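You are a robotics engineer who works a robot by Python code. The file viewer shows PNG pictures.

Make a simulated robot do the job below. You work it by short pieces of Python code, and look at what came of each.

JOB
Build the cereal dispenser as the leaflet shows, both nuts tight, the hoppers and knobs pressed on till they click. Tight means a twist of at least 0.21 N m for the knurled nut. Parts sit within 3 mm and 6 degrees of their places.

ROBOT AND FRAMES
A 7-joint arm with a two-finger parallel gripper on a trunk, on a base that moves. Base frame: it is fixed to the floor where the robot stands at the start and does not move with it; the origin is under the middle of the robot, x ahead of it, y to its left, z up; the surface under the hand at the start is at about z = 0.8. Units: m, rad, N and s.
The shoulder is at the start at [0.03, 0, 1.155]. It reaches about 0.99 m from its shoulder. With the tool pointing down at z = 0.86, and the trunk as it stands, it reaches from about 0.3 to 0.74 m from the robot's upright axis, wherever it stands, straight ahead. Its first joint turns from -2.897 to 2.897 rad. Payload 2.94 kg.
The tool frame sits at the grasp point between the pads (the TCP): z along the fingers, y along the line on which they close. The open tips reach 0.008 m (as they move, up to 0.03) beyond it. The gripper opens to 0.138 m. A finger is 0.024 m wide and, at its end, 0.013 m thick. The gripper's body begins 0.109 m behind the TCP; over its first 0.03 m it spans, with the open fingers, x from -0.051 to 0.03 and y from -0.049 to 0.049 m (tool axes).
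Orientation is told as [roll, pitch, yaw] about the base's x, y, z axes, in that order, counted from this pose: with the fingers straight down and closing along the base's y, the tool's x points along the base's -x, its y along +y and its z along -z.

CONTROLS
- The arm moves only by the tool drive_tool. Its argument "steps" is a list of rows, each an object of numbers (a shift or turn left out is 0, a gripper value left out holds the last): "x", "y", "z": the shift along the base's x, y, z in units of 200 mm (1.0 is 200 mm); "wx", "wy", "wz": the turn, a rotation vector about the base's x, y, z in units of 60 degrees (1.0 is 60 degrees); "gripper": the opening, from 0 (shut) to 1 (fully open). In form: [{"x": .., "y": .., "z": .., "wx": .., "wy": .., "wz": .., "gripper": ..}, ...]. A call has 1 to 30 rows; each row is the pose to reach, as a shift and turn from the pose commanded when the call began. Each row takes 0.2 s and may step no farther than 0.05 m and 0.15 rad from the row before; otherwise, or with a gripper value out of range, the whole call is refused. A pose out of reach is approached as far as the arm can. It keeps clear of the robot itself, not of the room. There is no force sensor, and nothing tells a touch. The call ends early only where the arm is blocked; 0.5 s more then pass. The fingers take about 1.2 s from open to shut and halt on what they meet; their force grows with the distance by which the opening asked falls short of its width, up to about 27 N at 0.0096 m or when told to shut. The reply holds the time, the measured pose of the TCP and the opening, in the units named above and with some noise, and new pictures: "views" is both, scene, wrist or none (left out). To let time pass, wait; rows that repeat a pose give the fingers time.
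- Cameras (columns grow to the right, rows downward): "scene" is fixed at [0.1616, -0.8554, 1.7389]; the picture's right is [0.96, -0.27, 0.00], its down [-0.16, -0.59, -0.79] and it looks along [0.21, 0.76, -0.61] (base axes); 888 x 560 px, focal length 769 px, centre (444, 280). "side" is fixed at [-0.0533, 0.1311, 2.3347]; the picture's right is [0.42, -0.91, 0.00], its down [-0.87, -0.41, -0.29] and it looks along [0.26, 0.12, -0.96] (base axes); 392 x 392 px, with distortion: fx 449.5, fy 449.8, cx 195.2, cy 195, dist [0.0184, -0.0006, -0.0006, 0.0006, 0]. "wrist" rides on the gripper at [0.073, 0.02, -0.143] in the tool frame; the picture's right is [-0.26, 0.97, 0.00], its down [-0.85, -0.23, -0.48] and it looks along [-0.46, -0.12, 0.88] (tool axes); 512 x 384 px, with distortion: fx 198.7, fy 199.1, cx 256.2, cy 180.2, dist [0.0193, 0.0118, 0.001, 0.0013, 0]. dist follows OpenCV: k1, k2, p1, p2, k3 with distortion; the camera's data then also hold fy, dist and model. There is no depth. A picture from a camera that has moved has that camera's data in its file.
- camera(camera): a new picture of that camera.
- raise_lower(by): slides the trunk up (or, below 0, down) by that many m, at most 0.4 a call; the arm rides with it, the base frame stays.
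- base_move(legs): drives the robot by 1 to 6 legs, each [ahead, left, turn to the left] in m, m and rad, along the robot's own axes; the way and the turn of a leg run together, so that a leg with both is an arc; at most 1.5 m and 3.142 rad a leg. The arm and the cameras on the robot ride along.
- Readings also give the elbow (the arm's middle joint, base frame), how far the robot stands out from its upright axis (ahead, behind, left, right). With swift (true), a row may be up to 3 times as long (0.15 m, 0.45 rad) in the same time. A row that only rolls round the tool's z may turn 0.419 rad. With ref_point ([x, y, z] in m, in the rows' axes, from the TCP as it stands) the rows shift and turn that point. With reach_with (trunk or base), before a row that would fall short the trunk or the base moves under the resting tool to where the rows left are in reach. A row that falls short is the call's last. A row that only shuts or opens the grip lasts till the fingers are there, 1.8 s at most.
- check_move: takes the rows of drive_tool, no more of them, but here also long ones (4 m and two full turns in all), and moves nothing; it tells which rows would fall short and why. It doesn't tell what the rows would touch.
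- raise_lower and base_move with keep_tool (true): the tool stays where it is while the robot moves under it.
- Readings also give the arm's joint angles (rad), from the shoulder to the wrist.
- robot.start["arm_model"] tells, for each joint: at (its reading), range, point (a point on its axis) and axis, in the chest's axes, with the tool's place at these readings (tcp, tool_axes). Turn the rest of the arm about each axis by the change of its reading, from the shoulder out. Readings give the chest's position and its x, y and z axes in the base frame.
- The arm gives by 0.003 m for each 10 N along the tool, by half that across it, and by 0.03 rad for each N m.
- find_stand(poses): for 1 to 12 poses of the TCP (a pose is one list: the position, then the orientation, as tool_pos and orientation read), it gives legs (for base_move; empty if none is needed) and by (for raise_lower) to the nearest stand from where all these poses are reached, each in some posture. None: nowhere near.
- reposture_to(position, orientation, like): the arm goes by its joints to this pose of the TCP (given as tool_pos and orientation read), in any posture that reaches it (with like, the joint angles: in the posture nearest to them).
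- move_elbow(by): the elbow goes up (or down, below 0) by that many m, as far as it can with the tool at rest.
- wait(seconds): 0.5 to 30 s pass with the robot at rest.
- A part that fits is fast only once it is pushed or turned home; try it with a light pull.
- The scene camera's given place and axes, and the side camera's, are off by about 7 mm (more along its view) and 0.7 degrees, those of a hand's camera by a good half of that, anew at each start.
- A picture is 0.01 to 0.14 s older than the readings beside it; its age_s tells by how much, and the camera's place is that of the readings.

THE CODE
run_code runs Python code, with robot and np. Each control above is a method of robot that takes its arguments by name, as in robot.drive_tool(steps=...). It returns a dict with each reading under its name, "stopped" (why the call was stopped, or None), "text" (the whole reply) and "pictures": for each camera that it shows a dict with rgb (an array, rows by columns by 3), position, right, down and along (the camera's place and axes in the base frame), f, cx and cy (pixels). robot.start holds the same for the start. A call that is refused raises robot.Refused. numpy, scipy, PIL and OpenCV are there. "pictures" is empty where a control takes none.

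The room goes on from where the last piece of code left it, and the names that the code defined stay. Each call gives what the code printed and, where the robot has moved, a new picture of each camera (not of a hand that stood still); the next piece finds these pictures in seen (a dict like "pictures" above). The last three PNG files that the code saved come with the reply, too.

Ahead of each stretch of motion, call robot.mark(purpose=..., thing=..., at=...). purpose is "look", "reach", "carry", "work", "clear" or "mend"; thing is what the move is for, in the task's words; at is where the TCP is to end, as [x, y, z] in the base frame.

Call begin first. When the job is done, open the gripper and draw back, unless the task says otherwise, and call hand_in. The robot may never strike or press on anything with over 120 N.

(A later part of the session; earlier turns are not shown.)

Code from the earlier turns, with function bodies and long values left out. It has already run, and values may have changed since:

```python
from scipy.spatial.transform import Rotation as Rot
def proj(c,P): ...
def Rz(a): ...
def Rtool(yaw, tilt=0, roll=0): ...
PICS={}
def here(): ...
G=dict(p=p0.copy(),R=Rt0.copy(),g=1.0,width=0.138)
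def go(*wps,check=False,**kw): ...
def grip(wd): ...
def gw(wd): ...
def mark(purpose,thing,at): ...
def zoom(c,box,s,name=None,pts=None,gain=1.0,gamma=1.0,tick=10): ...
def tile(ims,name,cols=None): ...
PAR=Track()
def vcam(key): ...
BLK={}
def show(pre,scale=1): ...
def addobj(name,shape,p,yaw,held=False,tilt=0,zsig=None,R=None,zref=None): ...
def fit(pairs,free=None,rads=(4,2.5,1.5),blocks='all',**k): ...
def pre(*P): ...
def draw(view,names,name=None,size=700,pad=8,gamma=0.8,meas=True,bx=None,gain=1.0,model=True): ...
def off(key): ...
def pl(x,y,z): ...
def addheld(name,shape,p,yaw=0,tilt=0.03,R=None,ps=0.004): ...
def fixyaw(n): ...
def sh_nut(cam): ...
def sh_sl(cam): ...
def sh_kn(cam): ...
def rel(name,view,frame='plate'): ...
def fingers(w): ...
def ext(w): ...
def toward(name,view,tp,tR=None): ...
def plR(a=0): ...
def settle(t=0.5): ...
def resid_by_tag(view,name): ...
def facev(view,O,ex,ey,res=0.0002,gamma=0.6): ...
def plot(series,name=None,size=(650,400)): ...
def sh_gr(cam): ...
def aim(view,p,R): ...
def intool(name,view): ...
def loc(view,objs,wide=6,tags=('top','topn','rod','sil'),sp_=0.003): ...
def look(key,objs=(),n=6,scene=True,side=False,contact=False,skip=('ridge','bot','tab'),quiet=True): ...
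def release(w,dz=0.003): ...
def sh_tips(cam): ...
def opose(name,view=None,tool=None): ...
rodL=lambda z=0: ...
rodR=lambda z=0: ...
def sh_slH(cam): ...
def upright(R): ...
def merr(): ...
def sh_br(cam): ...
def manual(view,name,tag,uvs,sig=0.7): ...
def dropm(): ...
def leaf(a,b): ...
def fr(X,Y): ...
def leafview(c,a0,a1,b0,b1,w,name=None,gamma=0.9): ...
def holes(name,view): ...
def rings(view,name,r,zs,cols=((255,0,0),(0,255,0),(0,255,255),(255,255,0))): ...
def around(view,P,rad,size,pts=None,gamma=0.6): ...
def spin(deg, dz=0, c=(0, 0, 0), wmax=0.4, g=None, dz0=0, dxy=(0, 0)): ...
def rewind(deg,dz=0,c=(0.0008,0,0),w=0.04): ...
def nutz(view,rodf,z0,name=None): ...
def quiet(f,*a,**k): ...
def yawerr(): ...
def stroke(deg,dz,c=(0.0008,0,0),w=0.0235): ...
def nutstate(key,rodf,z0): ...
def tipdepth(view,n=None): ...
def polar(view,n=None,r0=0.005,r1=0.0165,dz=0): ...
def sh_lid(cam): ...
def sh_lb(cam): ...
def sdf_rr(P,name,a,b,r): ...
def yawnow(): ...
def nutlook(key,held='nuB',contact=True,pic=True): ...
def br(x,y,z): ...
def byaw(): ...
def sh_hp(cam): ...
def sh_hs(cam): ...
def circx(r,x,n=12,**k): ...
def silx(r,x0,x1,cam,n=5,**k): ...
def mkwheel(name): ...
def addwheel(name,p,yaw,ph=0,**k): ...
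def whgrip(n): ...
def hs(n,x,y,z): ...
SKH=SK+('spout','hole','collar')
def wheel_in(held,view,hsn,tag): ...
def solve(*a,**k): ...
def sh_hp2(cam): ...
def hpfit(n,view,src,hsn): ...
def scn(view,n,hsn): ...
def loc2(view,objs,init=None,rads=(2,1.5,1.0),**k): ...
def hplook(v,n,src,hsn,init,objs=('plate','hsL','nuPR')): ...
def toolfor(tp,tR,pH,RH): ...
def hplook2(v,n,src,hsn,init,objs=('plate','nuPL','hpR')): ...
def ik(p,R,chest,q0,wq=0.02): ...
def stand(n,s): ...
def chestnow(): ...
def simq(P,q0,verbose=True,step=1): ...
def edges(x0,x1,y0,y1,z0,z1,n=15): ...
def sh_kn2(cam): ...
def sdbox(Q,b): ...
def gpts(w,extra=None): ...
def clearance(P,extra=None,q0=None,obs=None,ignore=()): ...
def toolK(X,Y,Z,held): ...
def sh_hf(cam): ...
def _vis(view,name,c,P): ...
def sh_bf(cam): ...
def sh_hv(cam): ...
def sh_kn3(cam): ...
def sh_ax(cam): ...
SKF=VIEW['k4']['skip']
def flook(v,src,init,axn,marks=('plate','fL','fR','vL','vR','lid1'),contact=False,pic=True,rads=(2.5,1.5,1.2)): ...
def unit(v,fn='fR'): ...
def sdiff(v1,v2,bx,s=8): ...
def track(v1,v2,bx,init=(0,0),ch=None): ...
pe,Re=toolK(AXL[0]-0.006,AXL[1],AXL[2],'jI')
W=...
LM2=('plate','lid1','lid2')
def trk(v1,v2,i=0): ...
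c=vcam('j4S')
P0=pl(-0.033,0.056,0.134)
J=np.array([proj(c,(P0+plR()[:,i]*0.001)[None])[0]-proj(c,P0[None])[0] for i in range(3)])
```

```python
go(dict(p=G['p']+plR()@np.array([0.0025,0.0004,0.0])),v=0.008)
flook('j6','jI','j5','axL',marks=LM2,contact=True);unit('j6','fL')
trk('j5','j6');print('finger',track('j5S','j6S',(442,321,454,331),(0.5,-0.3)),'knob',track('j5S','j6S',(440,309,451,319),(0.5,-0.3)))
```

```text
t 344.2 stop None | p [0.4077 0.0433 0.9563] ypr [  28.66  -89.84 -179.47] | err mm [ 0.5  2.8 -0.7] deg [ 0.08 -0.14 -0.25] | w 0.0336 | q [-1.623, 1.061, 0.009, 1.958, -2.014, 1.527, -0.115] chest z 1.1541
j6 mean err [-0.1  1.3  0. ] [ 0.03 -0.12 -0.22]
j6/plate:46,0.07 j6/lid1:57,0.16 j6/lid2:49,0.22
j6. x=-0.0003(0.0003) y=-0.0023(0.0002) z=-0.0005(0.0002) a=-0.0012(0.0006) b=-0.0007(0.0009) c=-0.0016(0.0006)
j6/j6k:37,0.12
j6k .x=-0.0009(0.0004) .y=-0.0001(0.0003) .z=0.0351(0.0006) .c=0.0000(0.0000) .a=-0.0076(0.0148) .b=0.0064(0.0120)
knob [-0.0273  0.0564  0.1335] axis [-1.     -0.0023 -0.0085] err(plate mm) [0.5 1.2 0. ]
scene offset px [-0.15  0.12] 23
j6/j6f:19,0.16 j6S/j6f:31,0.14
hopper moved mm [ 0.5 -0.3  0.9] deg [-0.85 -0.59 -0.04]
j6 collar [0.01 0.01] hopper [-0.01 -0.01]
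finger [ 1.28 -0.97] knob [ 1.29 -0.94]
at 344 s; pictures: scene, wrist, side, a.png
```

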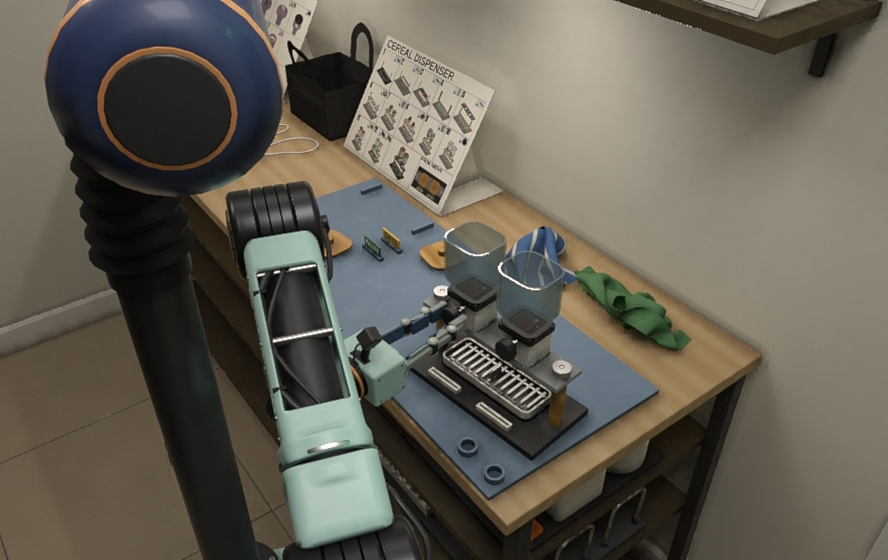

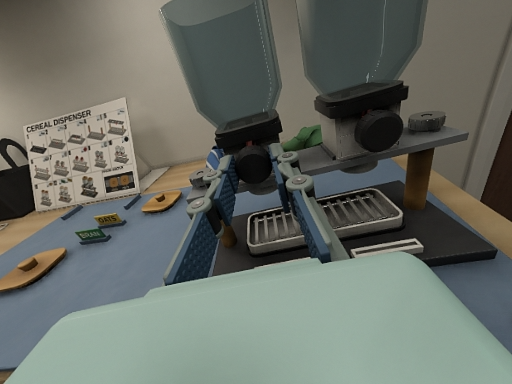

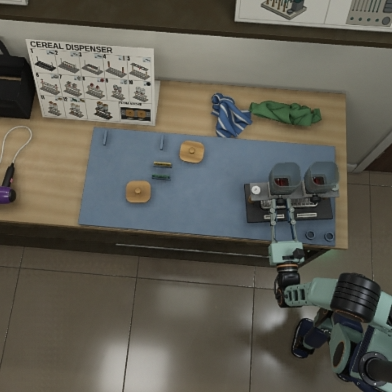

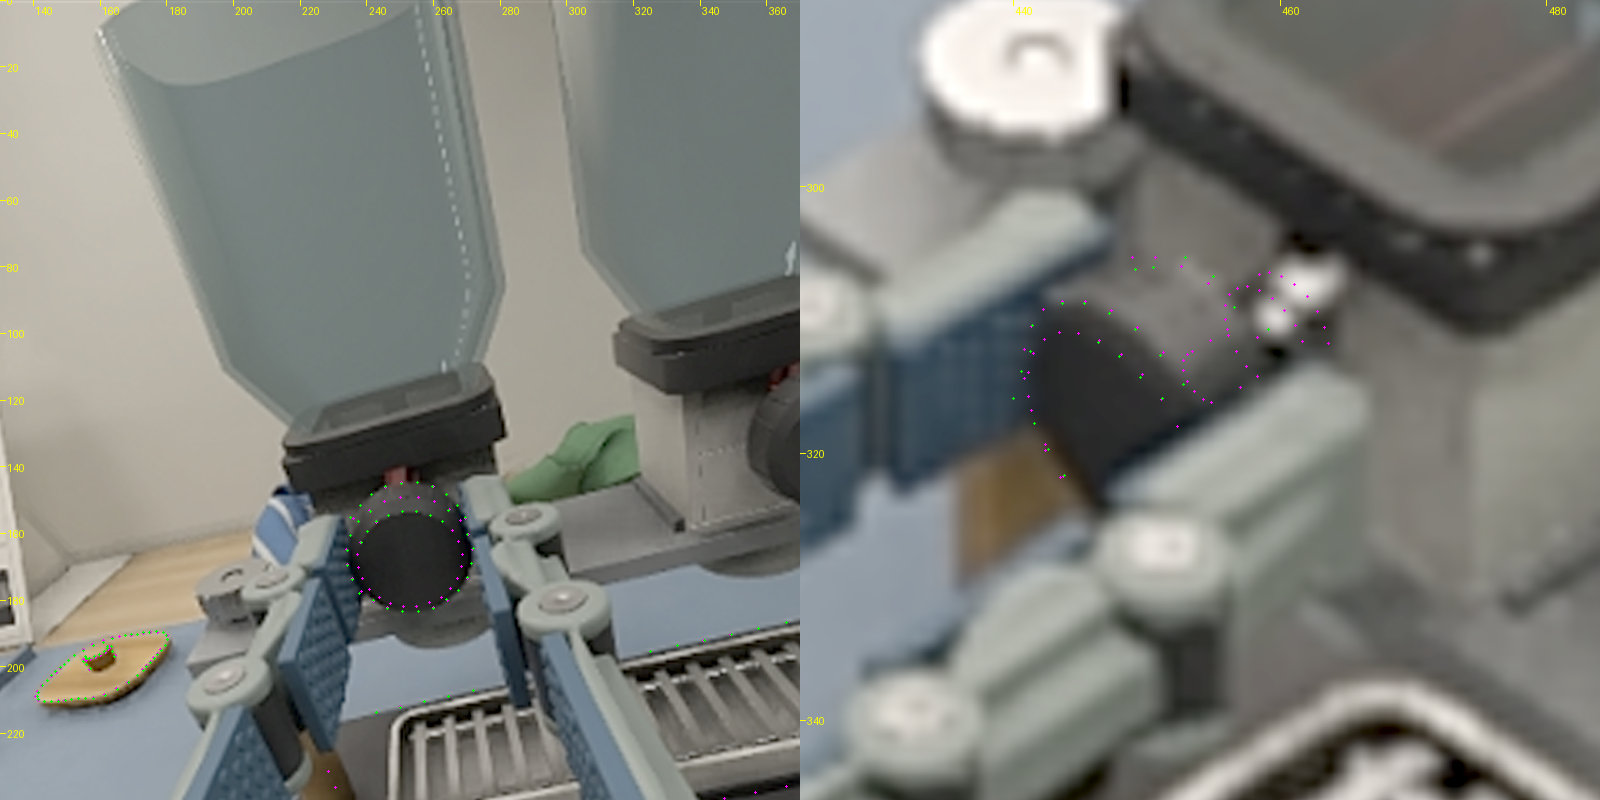

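```python
go(dict(p=G['p']+plR()@np.array([0.0108,0,-0.0005])),v=0.014)
flook('j7','jI','j6','axL',marks=LM2,contact=True);unit('j7','fL')
trk('j6','j7')
```

```text
t 345.2 stop None | p [0.4124 0.0453 0.9585] ypr [-97.3  -89.96  54.62] | err mm [-4.3 -0.3  2. ] deg [-0.04  0.   -0.3 ] | w 0.0336 | q [-1.614, 1.061, 0.003, 1.946, -2.021, 1.513, -0.124] chest z 1.155
j7 mean err [-4.3 -2.4  1.5] [-0.03 -0.01 -0.36]
j7/plate:35,0.08 j7/lid1:57,0.20 j7/lid2:47,0.20
j7. x=-0.0009(0.0002) y=-0.0009(0.0002) z=-0.0006(0.0002) a=-0.0017(0.0006) b=-0.0029(0.0009) c=-0.0005(0.0006)
j7/j7k:34,0.11
j7k .x=-0.0009(0.0004) .y=-0.0002(0.0003) .z=0.0349(0.0006) .c=0.0000(0.0000) .a=-0.0093(0.0149) .b=0.0026(0.0123)
knob [-0.0219  0.0567  0.1344] axis [-1.     -0.0026 -0.0042] err(plate mm) [-4.9 -0.   1.5]
scene offset px [-0.02 -0.03] 24
j7/j7f:17,0.10 j7S/j7f:31,0.18
hopper moved mm [ 0.7 -0.2  0.9] deg [-1.17  0.07 -0.1 ]
j7 collar [ 0.43 -0.4 ] hopper [ 0.1  -0.17]
at 345 s; pictures: scene, wrist, side, a.png
```

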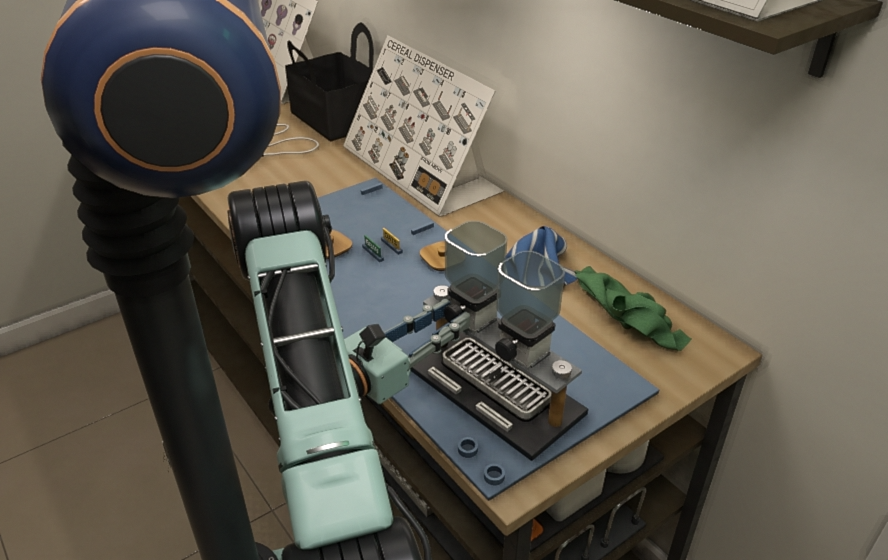

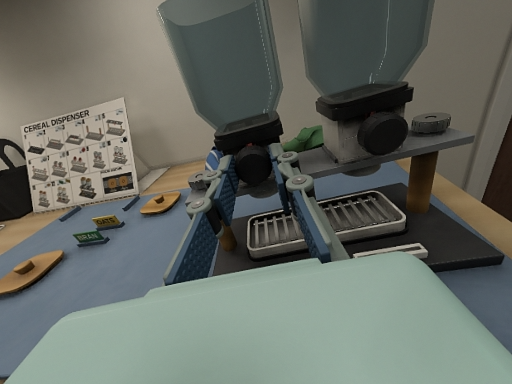

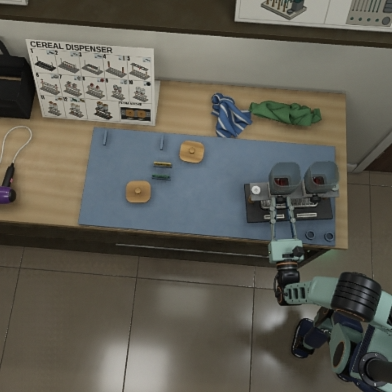

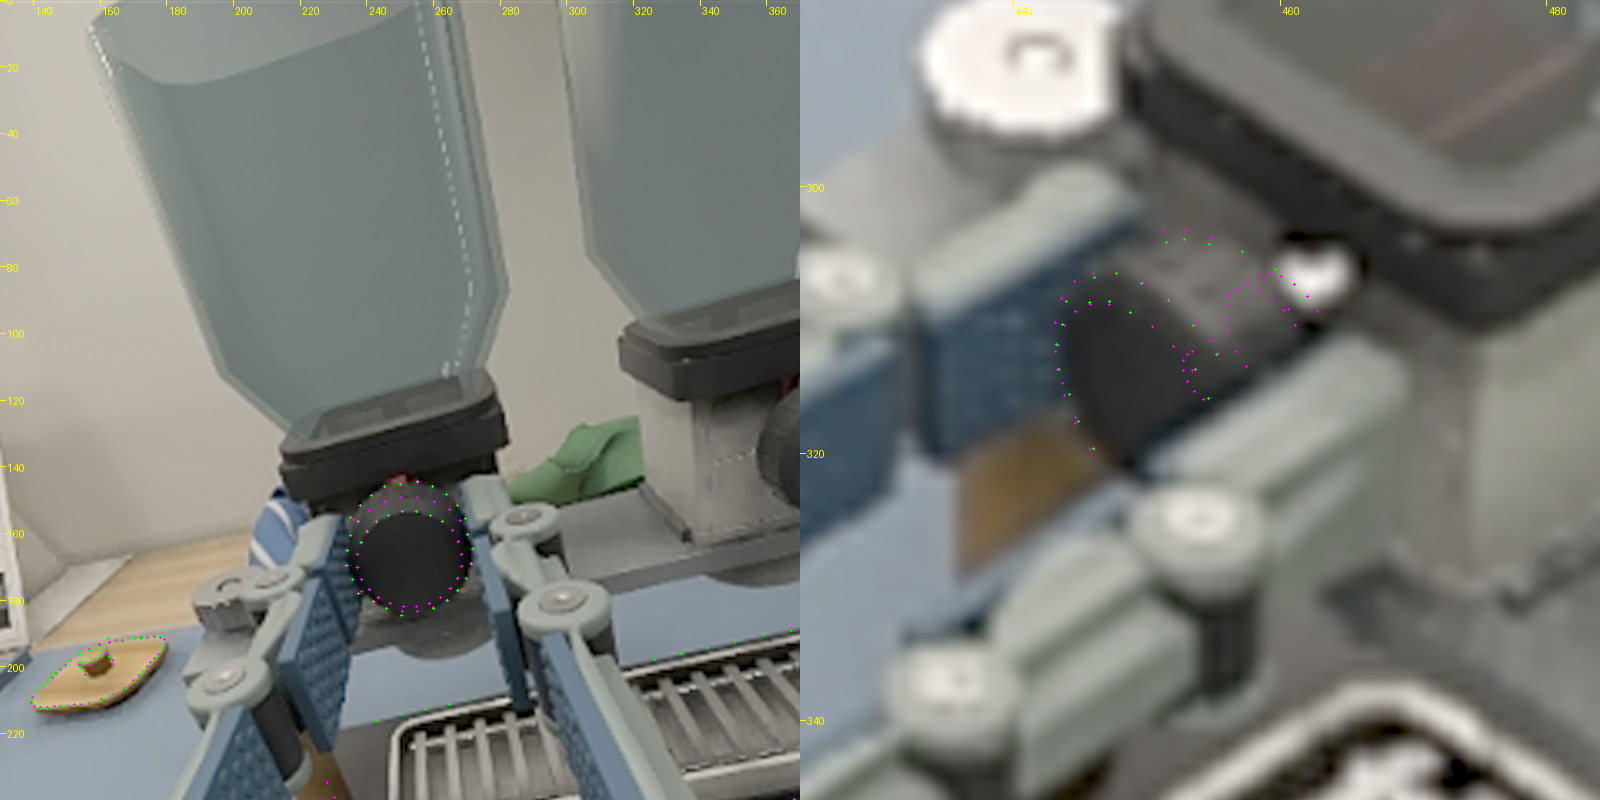

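```python
go(dict(p=G['p']+plR()@np.array([-0.0120,0,0.0005])),v=0.02)
flook('j8','jI','j6','axL',marks=LM2,contact=True);unit('j8','fL')
i=-2.3;print('collar',track('j7S','j8S',(460,304,464.5,309),(i,-i*.6)),'knob',track('j7S','j8S',(443,306,454,316),(i,-i*.6)),'finger',track('j7S','j8S',(447,319,459,329),(i,-i*.6)),'hopper',track('j7S','j8S',(466,300,490,313)))
tile([zoom(vcam(v+'S'),(435,270,495,330),8,gamma=0.6) for v in('j7','j8')],'b.png',cols=2)
```

```text
t 346.5 stop None | p [0.4084 0.0421 0.959 ] ypr [163.19 -89.96 -45.06] | err mm [2.2 2.2 2. ] deg [ 0.01  0.03 -0.12] | w 0.0336 | q [-1.623, 1.056, 0.009, 1.962, -2.014, 1.524, -0.117] chest z 1.1549
j8 mean err [1.6 0.6 1.4] [-0.13  0.02 -0.17]
j8/plate:47,0.08 j8/lid1:58,0.16 j8/lid2:49,0.20
j8. x=-0.0006(0.0002) y=-0.0009(0.0002) z=-0.0011(0.0002) a=-0.0008(0.0006) b=-0.0000(0.0009) c=-0.0020(0.0006)
j8/j8k:37,0.09
j8k .x=-0.0009(0.0004) .y=-0.0002(0.0003) .z=0.0349(0.0006) .c=0.0000(0.0000) .a=-0.0055(0.0148) .b=0.0032(0.0119)
knob [-0.0271  0.0563  0.1341] axis [-1.     -0.0004 -0.0014] err(plate mm) [ 1.7 -0.2  1.4]
scene offset px [0.17 0.09] 24
j8/j8f:19,0.15 j8S/j8f:31,0.18
hopper moved mm [-0.5  0.2  0.5] deg [ 0.09 -0.25  0.36]
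collar [-2.27  1.57] knob [-2.52  1.67] finger [-2.52  1.62] hopper [-0.62  0.46]
at 347 s; pictures: scene, wrist, side, a.png, b.png
```

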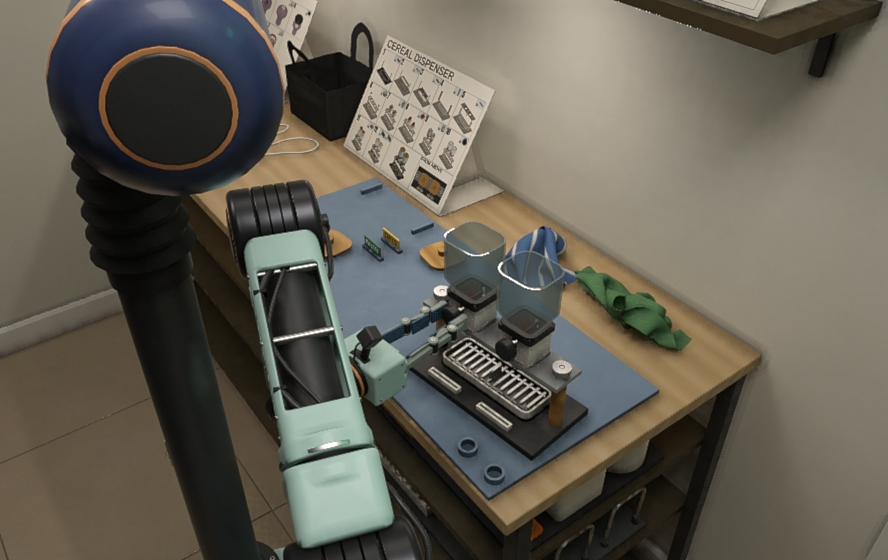

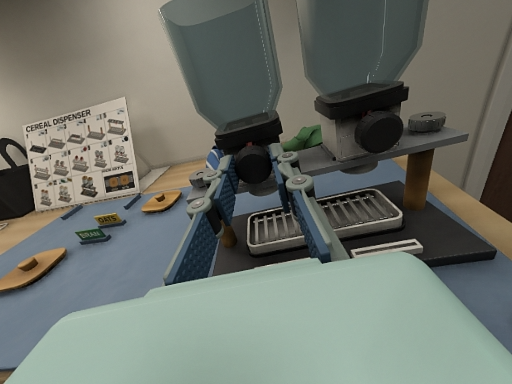

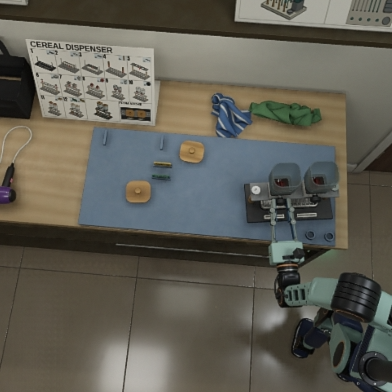

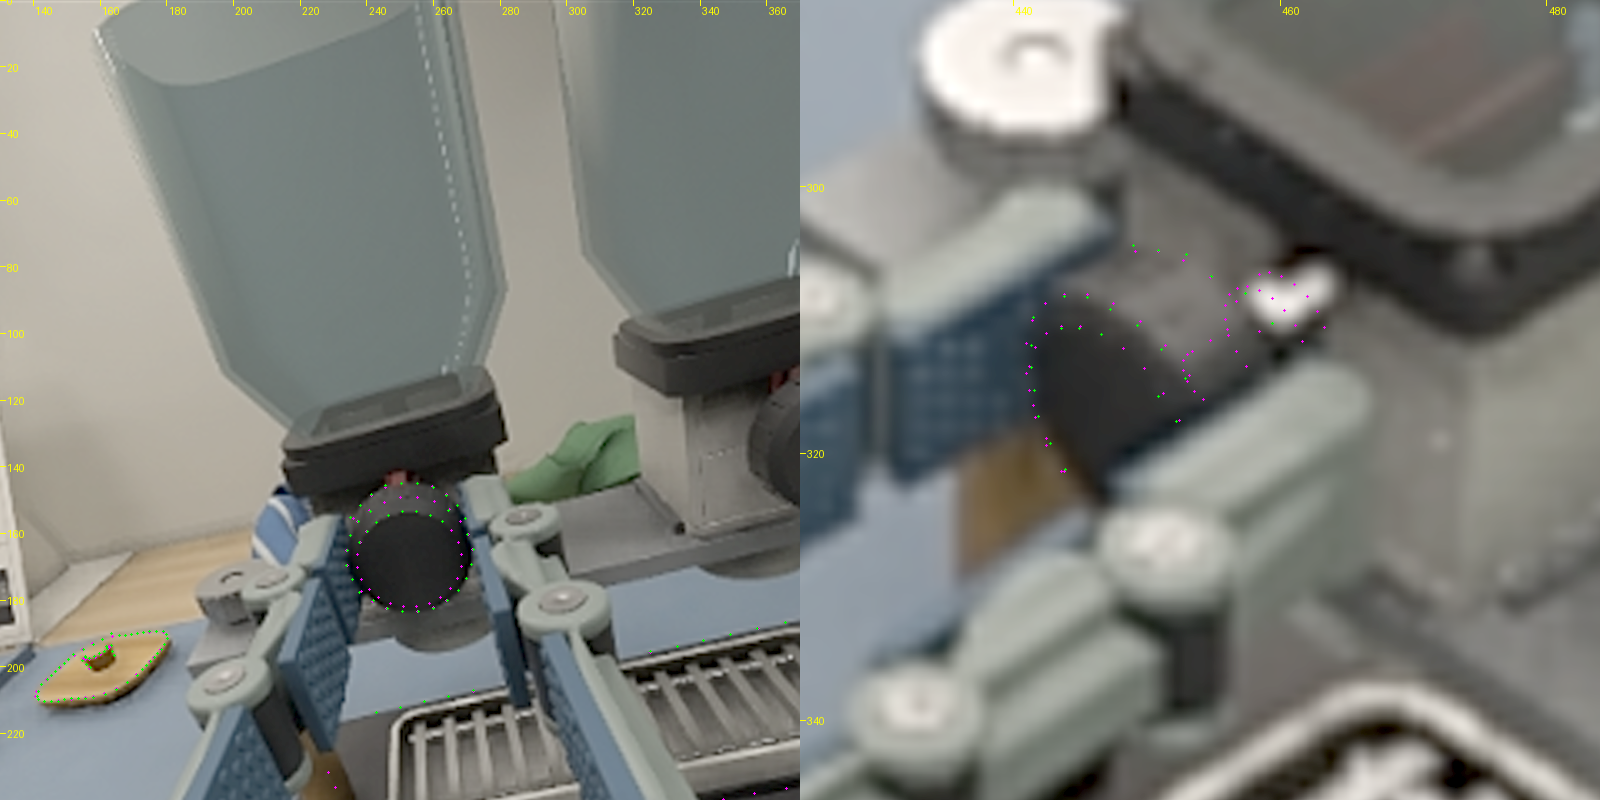

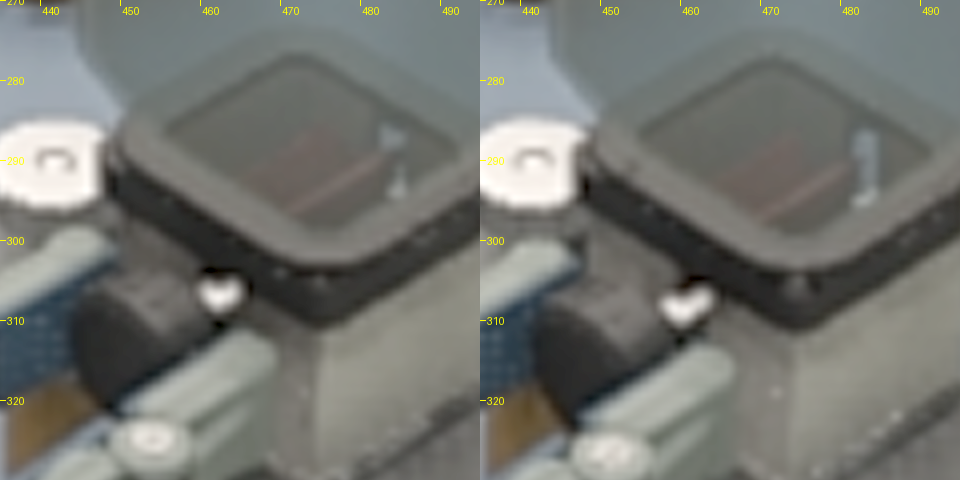

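```python
go(dict(p=G['p']+plR()@np.array([0.0036,-0.0002,-0.0001])),v=0.015)
flook('j9','jI','j8','axL',marks=LM2,contact=True,pic=False)
pb=G['p']+plR()@np.array([-0.06,0,0])
mark('clear','knob',pb)
grip(0.052)
go(dict(p=pb),v=0.15)
look('j10',['plate','brP','hsL','hsR','trayP'],skip=SKF,side=True)
c=vcam('j10');zoom(c,(150,0,420,280),4.5,'a.png',gamma=0.6,tick=20)
```

```text
t 347.2 stop None | p [0.4096 0.0414 0.9577] ypr [-154.48  -89.88   -2.72] | err mm [0.2 0.  0.8] deg [-0.05  0.1  -0.14] | w 0.0336 | q [-1.62, 1.056, 0.007, 1.96, -2.019, 1.52, -0.117] chest z 1.1549
j9 mean err [ 0.2 -0.3  0.9] [-0.12  0.07 -0.14]
j9/plate:41,0.06 j9/lid1:57,0.20 j9/lid2:49,0.21
j9. x=-0.0005(0.0002) y=-0.0011(0.0002) z=-0.0005(0.0002) a=-0.0010(0.0006) b=-0.0008(0.0009) c=-0.0014(0.0006)
j9/j9k:36,0.12
j9k .x=-0.0010(0.0004) .y=-0.0002(0.0003) .z=0.0349(0.0006) .c=0.0000(0.0000) .a=-0.0074(0.0147) .b=0.0020(0.0121)
knob [-0.0252  0.056   0.1341] axis [-1.     -0.0035 -0.0002] err(plate mm) [ 0.  -0.3  0.9]
scene offset px [-0.19  0.11] 23
t 348.0 stop None | p [0.4097 0.0413 0.9577] ypr [-148.46  -89.89    3.29] | err mm [ 0.3 -0.1  0.8] deg [-0.06  0.1  -0.13] | w 0.0515 | q [-1.62, 1.056, 0.005, 1.962, -2.019, 1.52, -0.117] chest z 1.1549
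t 349.2 stop None | p [0.3587 0.0142 0.9578] ypr [-113.5   -89.89   38.24] | err mm [2.  1.3 0.8] deg [-0.1   0.04 -0.12] | w 0.0515 | q [-1.696, 1.047, 0.072, 2.033, -1.916, 1.606, -0.082] chest z 1.1549
j10 mean err [1.2 0.3 0.5] [-0.16  0.06 -0.13]
at 349 s; pictures: scene, wrist, side, a.png
```

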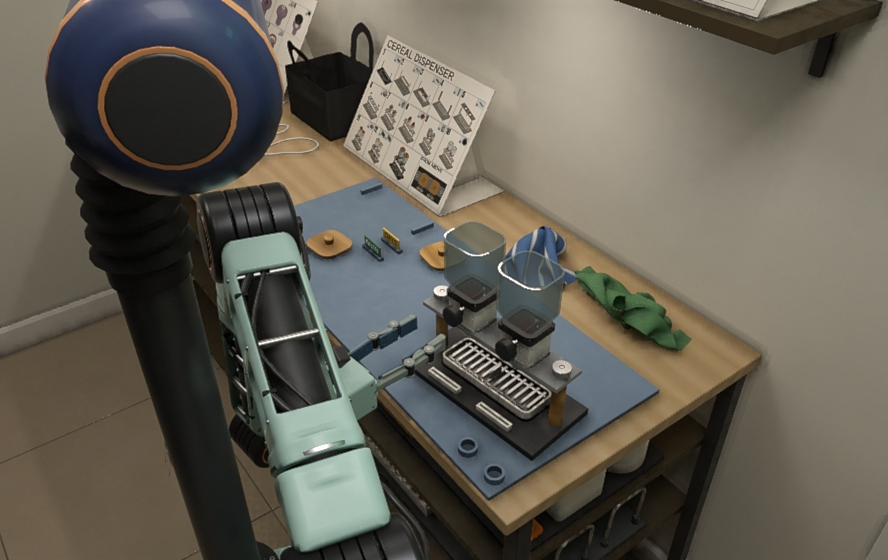

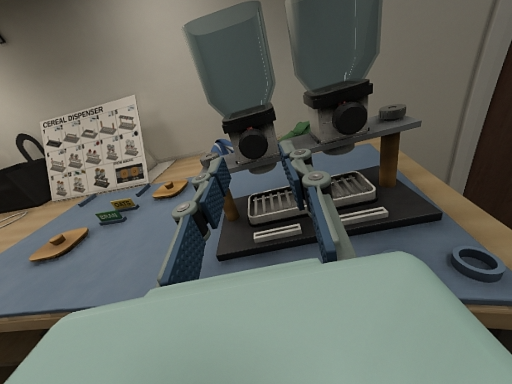

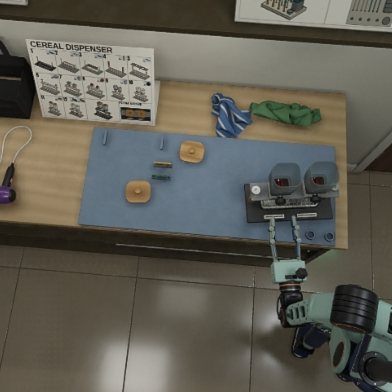

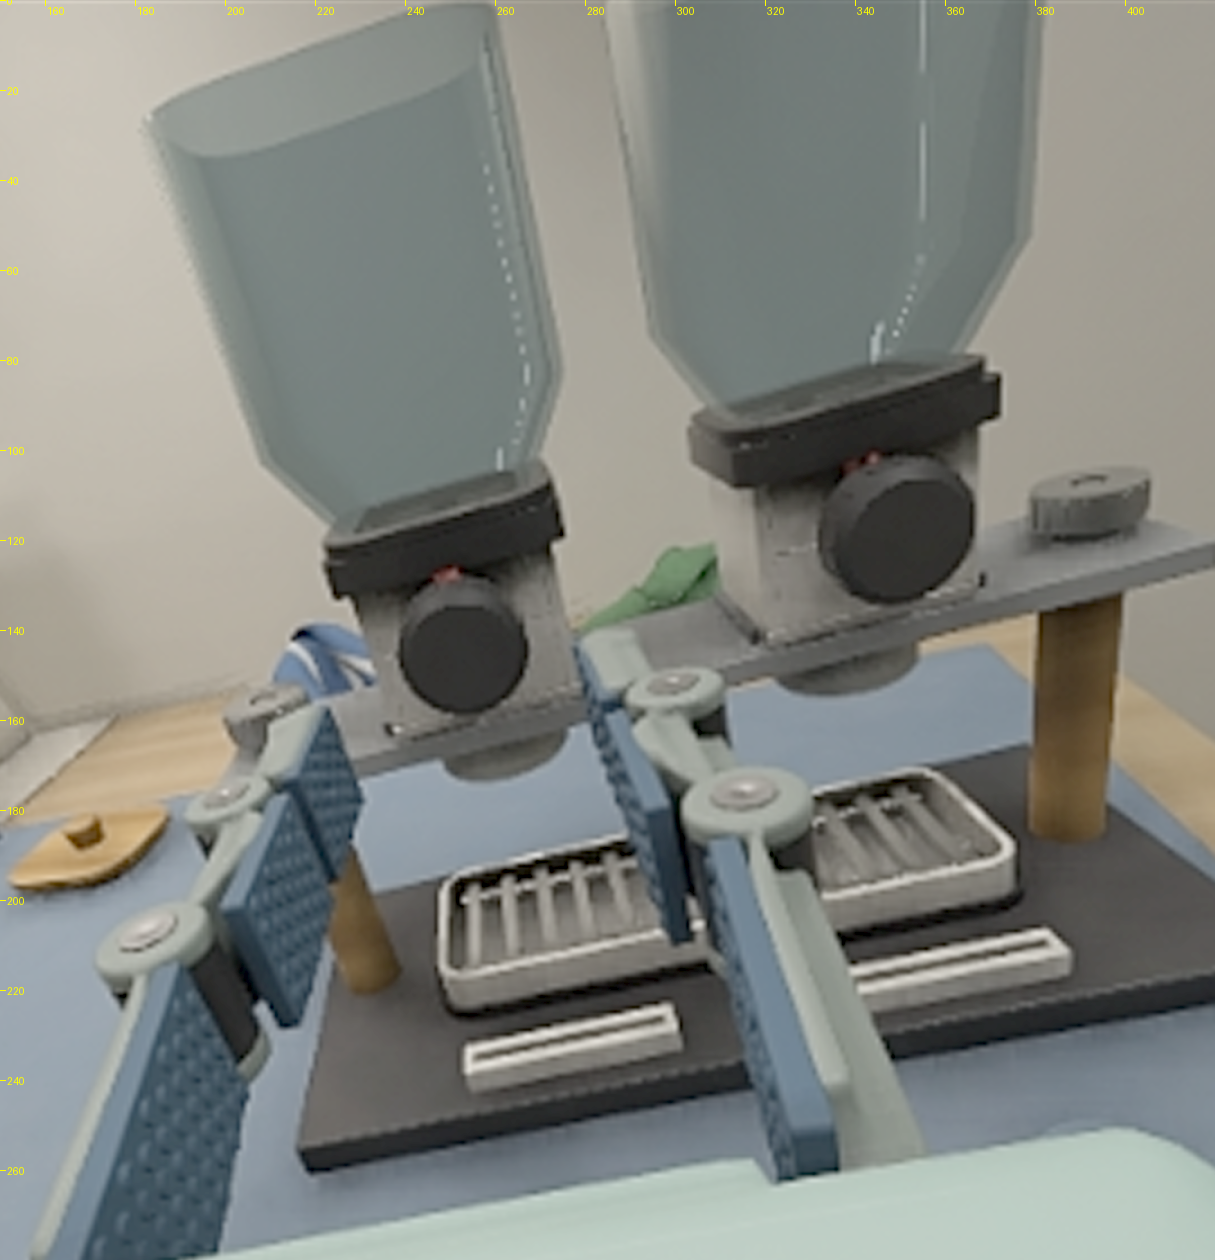

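```python
b=stand(-0.016,0.14);ch=chestnow();rh=0.004
d=Rz(-np.degrees(rh))[:2,:2]@(b-ch[0][:2]);print(b,d)
l2=opose('lid2')[0]
mark('reach','lid',l2+[0,0,0.043])
r=robot.base_move(legs=[[float(d[0]),float(d[1]),0.0]])
print(r['text']);G['last']=r;G['q']=r['joint angles']
G['p'],G['R']=here();G['p']=G['p']+merr()/1000
look('y0',[],skip=SKH)
G['R']=PICS['y0']['est']['mean'][1]
show('LID');show('LB')
```

```text
[-0.064   0.1256] [-0.2196  0.6216]
time_s: 355.2
tool_pos: [0.142, 0.6345, 0.9576]
orientation: [0.815, 1.568, -1.835]
grip_width: 0.0515
joint angles: [-1.698, 1.049, 0.072, 2.03, -1.915, 1.607, -0.082]
elbow: [-0.0684, 0.4529, 1.3019]
trunk travel left (down, up): [-0.375, 0.079]
robot x, y, heading: [-0.0573, 0.1273, -0.005]
stands out: [0.283, 0.283, 0.557, 0.283]
chest position: [-0.0568, 0.128, 1.1535]
chest axes: [[1.0, -0.0077, -0.0001], [0.0077, 1.0, 0.0001], [0.0001, -0.0001, 1.0]]
y0 mean err [0. 0. 0.] [-0.06  0.02 -0.04]
LID .a=0.0400(0.0000) .b=0.0429(0.0001) .r=0.0255(0.0002) .h=0.0112(0.0002) .kr=0.0096(0.0001) .kh=0.0228(0.0002) .t=0.0040(0.0030)
LB .b=0.0305(0.0001) .t=-0.0001(0.0001) .h=0.0306(0.0001) .hb=0.0330(0.0000) .ha=0.0050(0.0000) .hh=0.0080(0.0000) .H=0.0300(0.0030)
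at 355 s; pictures: scene, wrist, side
```

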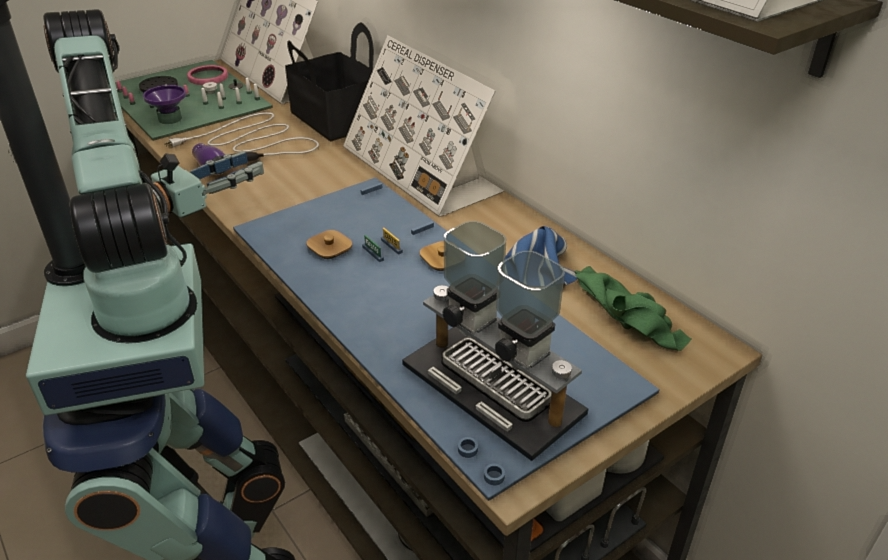

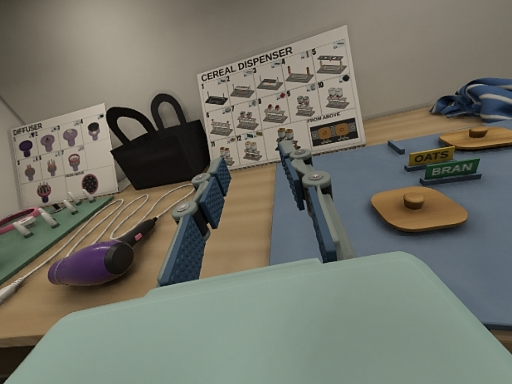

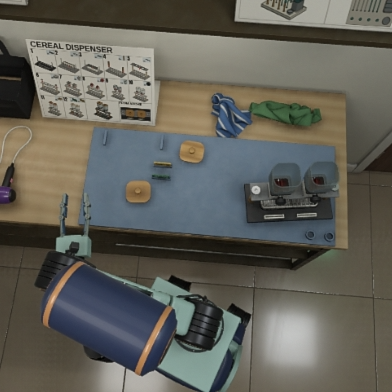

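```python
loc('y0',['lid2','lid1','mat'],wide=4,tags=('top','topn'))
zoom(vcam('y0'),(360,120,512,245),9,'a.png',gamma=0.7)
tile([around('j8',opose('lid2')[0]+[0,0,0.01],42,600,gamma=0.6),around('j4',opose('lid1')[0]+[0,0,0.01],25,600,gamma=0.6)],'b.png')
```

```text
y0/lid2:42,0.07
y0/lid2:55,0.12 y0/lid1:46,0.23 y0/mat:35,0.35
y0. x=0.0006(0.0004) y=-0.0017(0.0003) z=-0.0018(0.0004) a=-0.0006(0.0012) b=-0.0009(0.0009) c=0.0006(0.0009)
at 355 s; pictures: a.png, b.png
```

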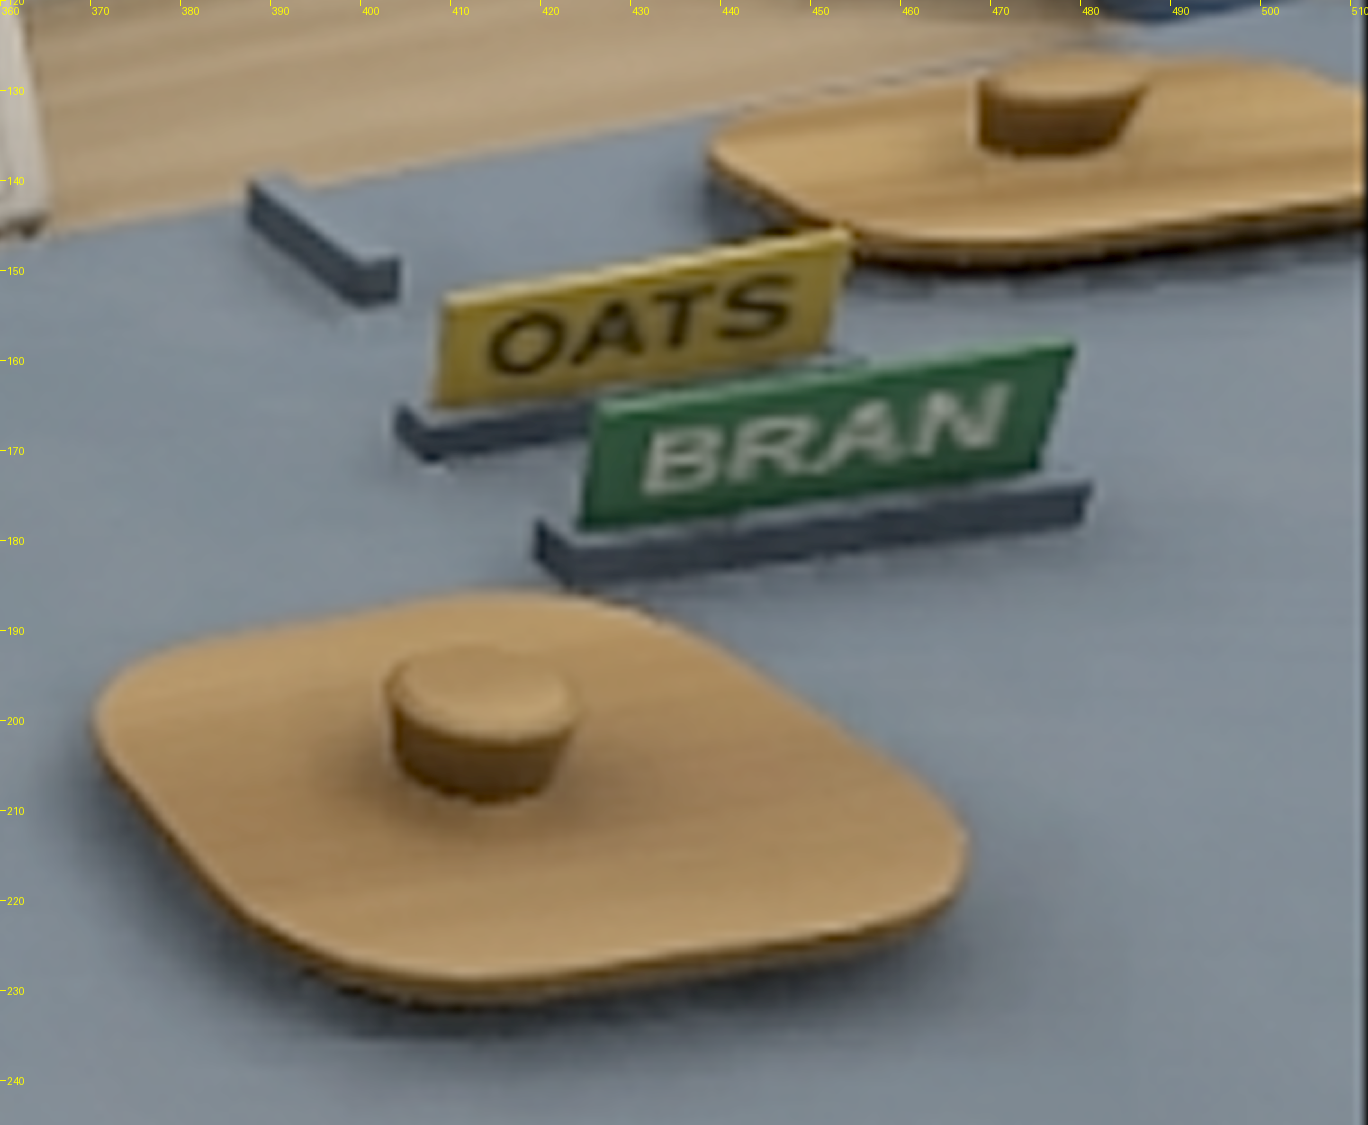

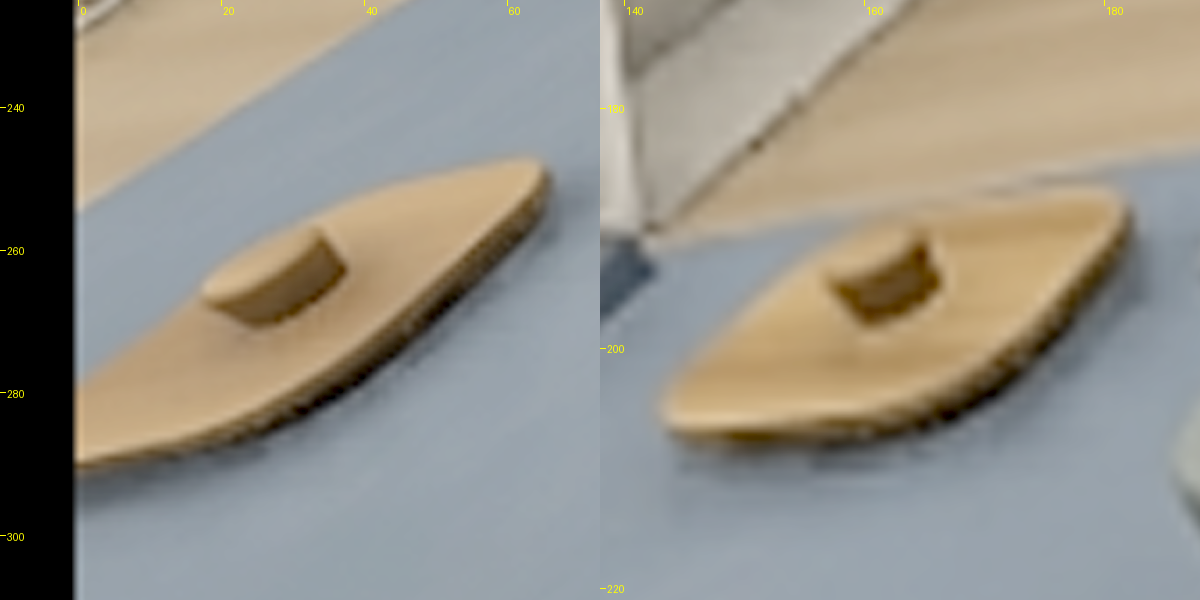

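```python
psi=70.0
ph=l2+[0,0,0.095]
W=(dict(p=0.45*G['p']+0.55*ph+[0,0,0.035],R=Rtool(140,-35),b=0.1),dict(p=ph,R=Rtool(psi),g=gw(0.042)))
P=go(*W,check=True,w=0.66);q=simq(P,G['q'],step=2)
```

```text
24 rows: every row is in reach
0 tcp [-0.011  0.704  0.135] q [-1.68  1.03  0.09  2.02 -1.89  1.59 -0.09] e 0.000 d 0.435 elb [-0.28  0.64  0.49]
2 tcp [-0.004  0.688  0.136] q [-1.61  0.95  0.16  1.97 -1.72  1.5  -0.15] e 0.000 d 0.449 elb [-0.27  0.62  0.51]
4 tcp [0.002 0.67  0.137] q [-1.51  0.88  0.23  1.9  -1.54  1.41 -0.24] e 0.000 d 0.468 elb [-0.25  0.6   0.54]
6 tcp [0.009 0.653 0.138] q [-1.4   0.82  0.29  1.82 -1.35  1.35 -0.34] e 0.000 d 0.490 elb [-0.23  0.57  0.55]
8 tcp [0.016 0.635 0.139] q [-1.27  0.79  0.35  1.73 -1.16  1.32 -0.45] e 0.000 d 0.514 elb [-0.21  0.54  0.56]
10 tcp [0.023 0.617 0.139] q [-1.14  0.78  0.39  1.63 -0.97  1.32 -0.55] e 0.000 d 0.537 elb [-0.19  0.52  0.56]
12 tcp [0.029 0.6   0.135] q [-1.04  0.78  0.41  1.57 -0.83  1.3  -0.55] e 0.000 d 0.551 elb [-0.17  0.49  0.56]
14 tcp [0.036 0.584 0.126] q [-0.94  0.77  0.41  1.57 -0.72  1.23 -0.46] e 0.000 d 0.550 elb [-0.16  0.47  0.57]
16 tcp [0.042 0.568 0.114] q [-0.86  0.75  0.4   1.61 -0.62  1.13 -0.34] e 0.000 d 0.542 elb [-0.16  0.45  0.57]
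18 tcp [0.048 0.552 0.103] q [-0.77  0.72  0.39  1.66 -0.53  1.01 -0.23] e 0.000 d 0.529 elb [-0.15  0.42  0.58]
20 tcp [0.054 0.536 0.092] q [-0.67  0.69  0.38  1.73 -0.43  0.87 -0.14] e 0.000 d 0.513 elb [-0.15  0.4   0.59]
22 tcp [0.059 0.524 0.084] q [-0.6   0.68  0.38  1.78 -0.36  0.75 -0.08] e 0.000 d 0.499 elb [-0.15  0.38  0.59]
23 tcp [0.06  0.522 0.082] q [-0.59  0.68  0.38  1.79 -0.35  0.74 -0.08] e 0.000 d 0.497 elb [-0.15  0.37  0.59]
at 355 s; pictures: scene, wrist, side
```

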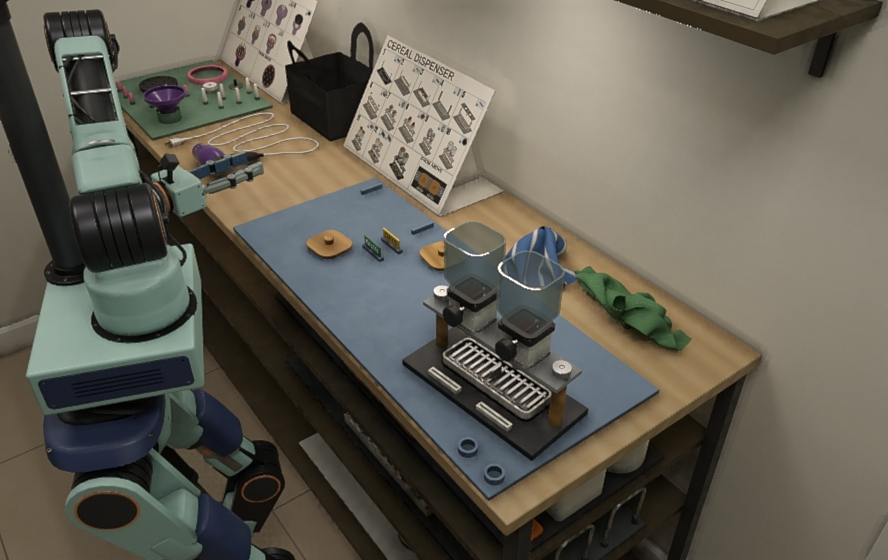

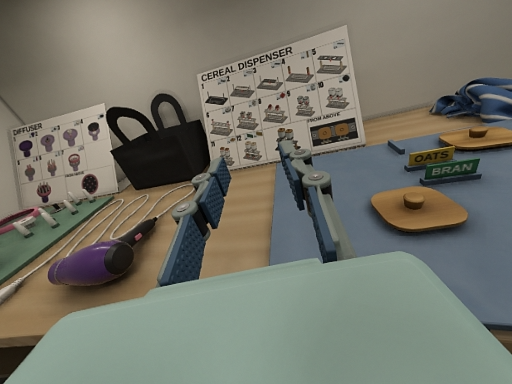

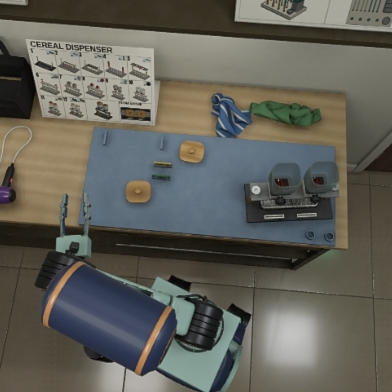

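```python
go(*W,w=0.66)
look('y1',[],skip=SKH)
loc('y1',['lid2','lid1'],wide=5,tags=('top','topn'))
print(intool('lid2','y1'),off('y1')[0],np.degrees(Rot.from_matrix(off('y1')[1]).as_rotvec()))
draw('y1',['lid2','lid1','lbG','lbY'],'a.png',size=1100)
```

```text
t 360.4 stop None | p [0.2937 0.5063 0.902 ] ypr [70.13 -0.09 -0.21] | err mm [ 1.  -1.1 -2.4] deg [-0.16 -0.17  0.13] | w 0.0429 | q [-0.609, 0.675, 0.353, 1.798, -0.335, 0.728, -0.089] chest z 1.1535
y1 mean err [ 0.2 -0.8 -2.3] [-0.13 -0.16  0.16]
y1/lid2:32,0.09
y1/lid2:44,0.18 y1/lid1:58,0.14
y1. x=0.0004(0.0001) y=-0.0005(0.0002) z=-0.0002(0.0003) a=0.0005(0.0013) b=0.0013(0.0012) c=0.0014(0.0006)
(array([-0.0008,  0.001 ,  0.0936]), array([-43.4293,   0.0261,   0.1321])) [-0.0005  0.0009  0.0014] [ 0.1063  0.0826 -0.2447]
at 360 s; pictures: scene, wrist, side, a.png
```

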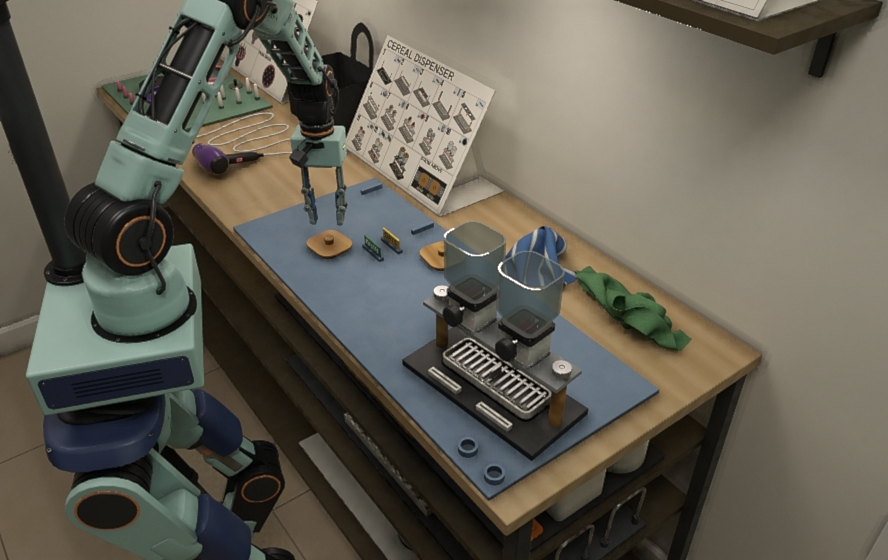

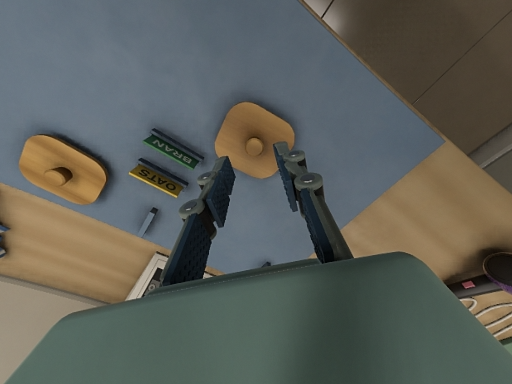

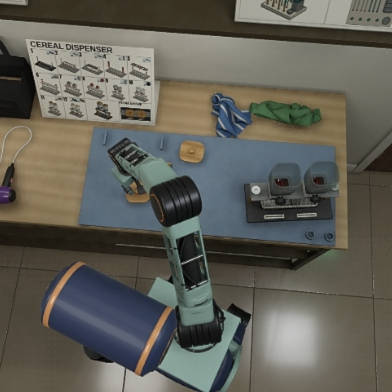

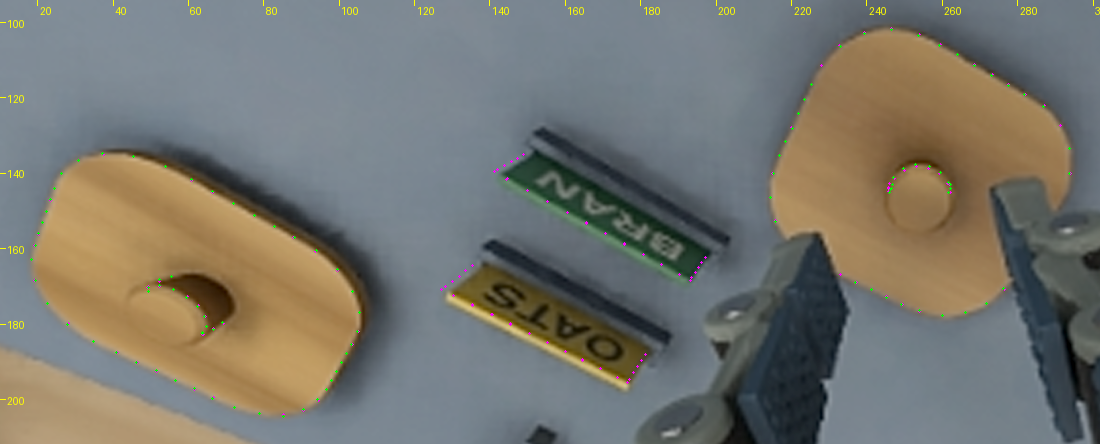

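```python
a=aim('y1',l2+[0,0,0.0442],Rtool(psi));a['p']=a['p']-0.3*off('y1')[0]
go(dict(**a,g=gw(0.038)),v=0.1)
look('y2',[],skip=SKH)
loc2('y2',['lid2','lid1'],rads=(3,2,1.2))
print(intool('lid2','y2'))
draw('y2',['lid2'],'a.png',size=800)
```

```text
t 361.8 stop None | p [0.293  0.5062 0.8517] ypr [69.59 -0.03 -0.06] | err mm [ 0.7 -1.9 -2.9] deg [-0.16 -0.13 -0.17] | w 0.0381 | q [-0.644, 0.771, 0.309, 1.798, -0.37, 0.63, -0.051] chest z 1.1535
y2 mean err [-0.4 -1.4 -2. ] [-0.16 -0.17 -0.09]
y2/lid2:38,0.27 y2/lid1:37,0.23
y2. x=-0.0000(0.0002) y=-0.0010(0.0001) z=-0.0003(0.0003) a=0.0005(0.0013) b=0.0015(0.0011) c=0.0025(0.0007)
(array([-0.0012, -0.0002,  0.0439]), array([-42.9927,  -0.0147,   0.0217]))
at 362 s; pictures: scene, wrist, side, a.png
```

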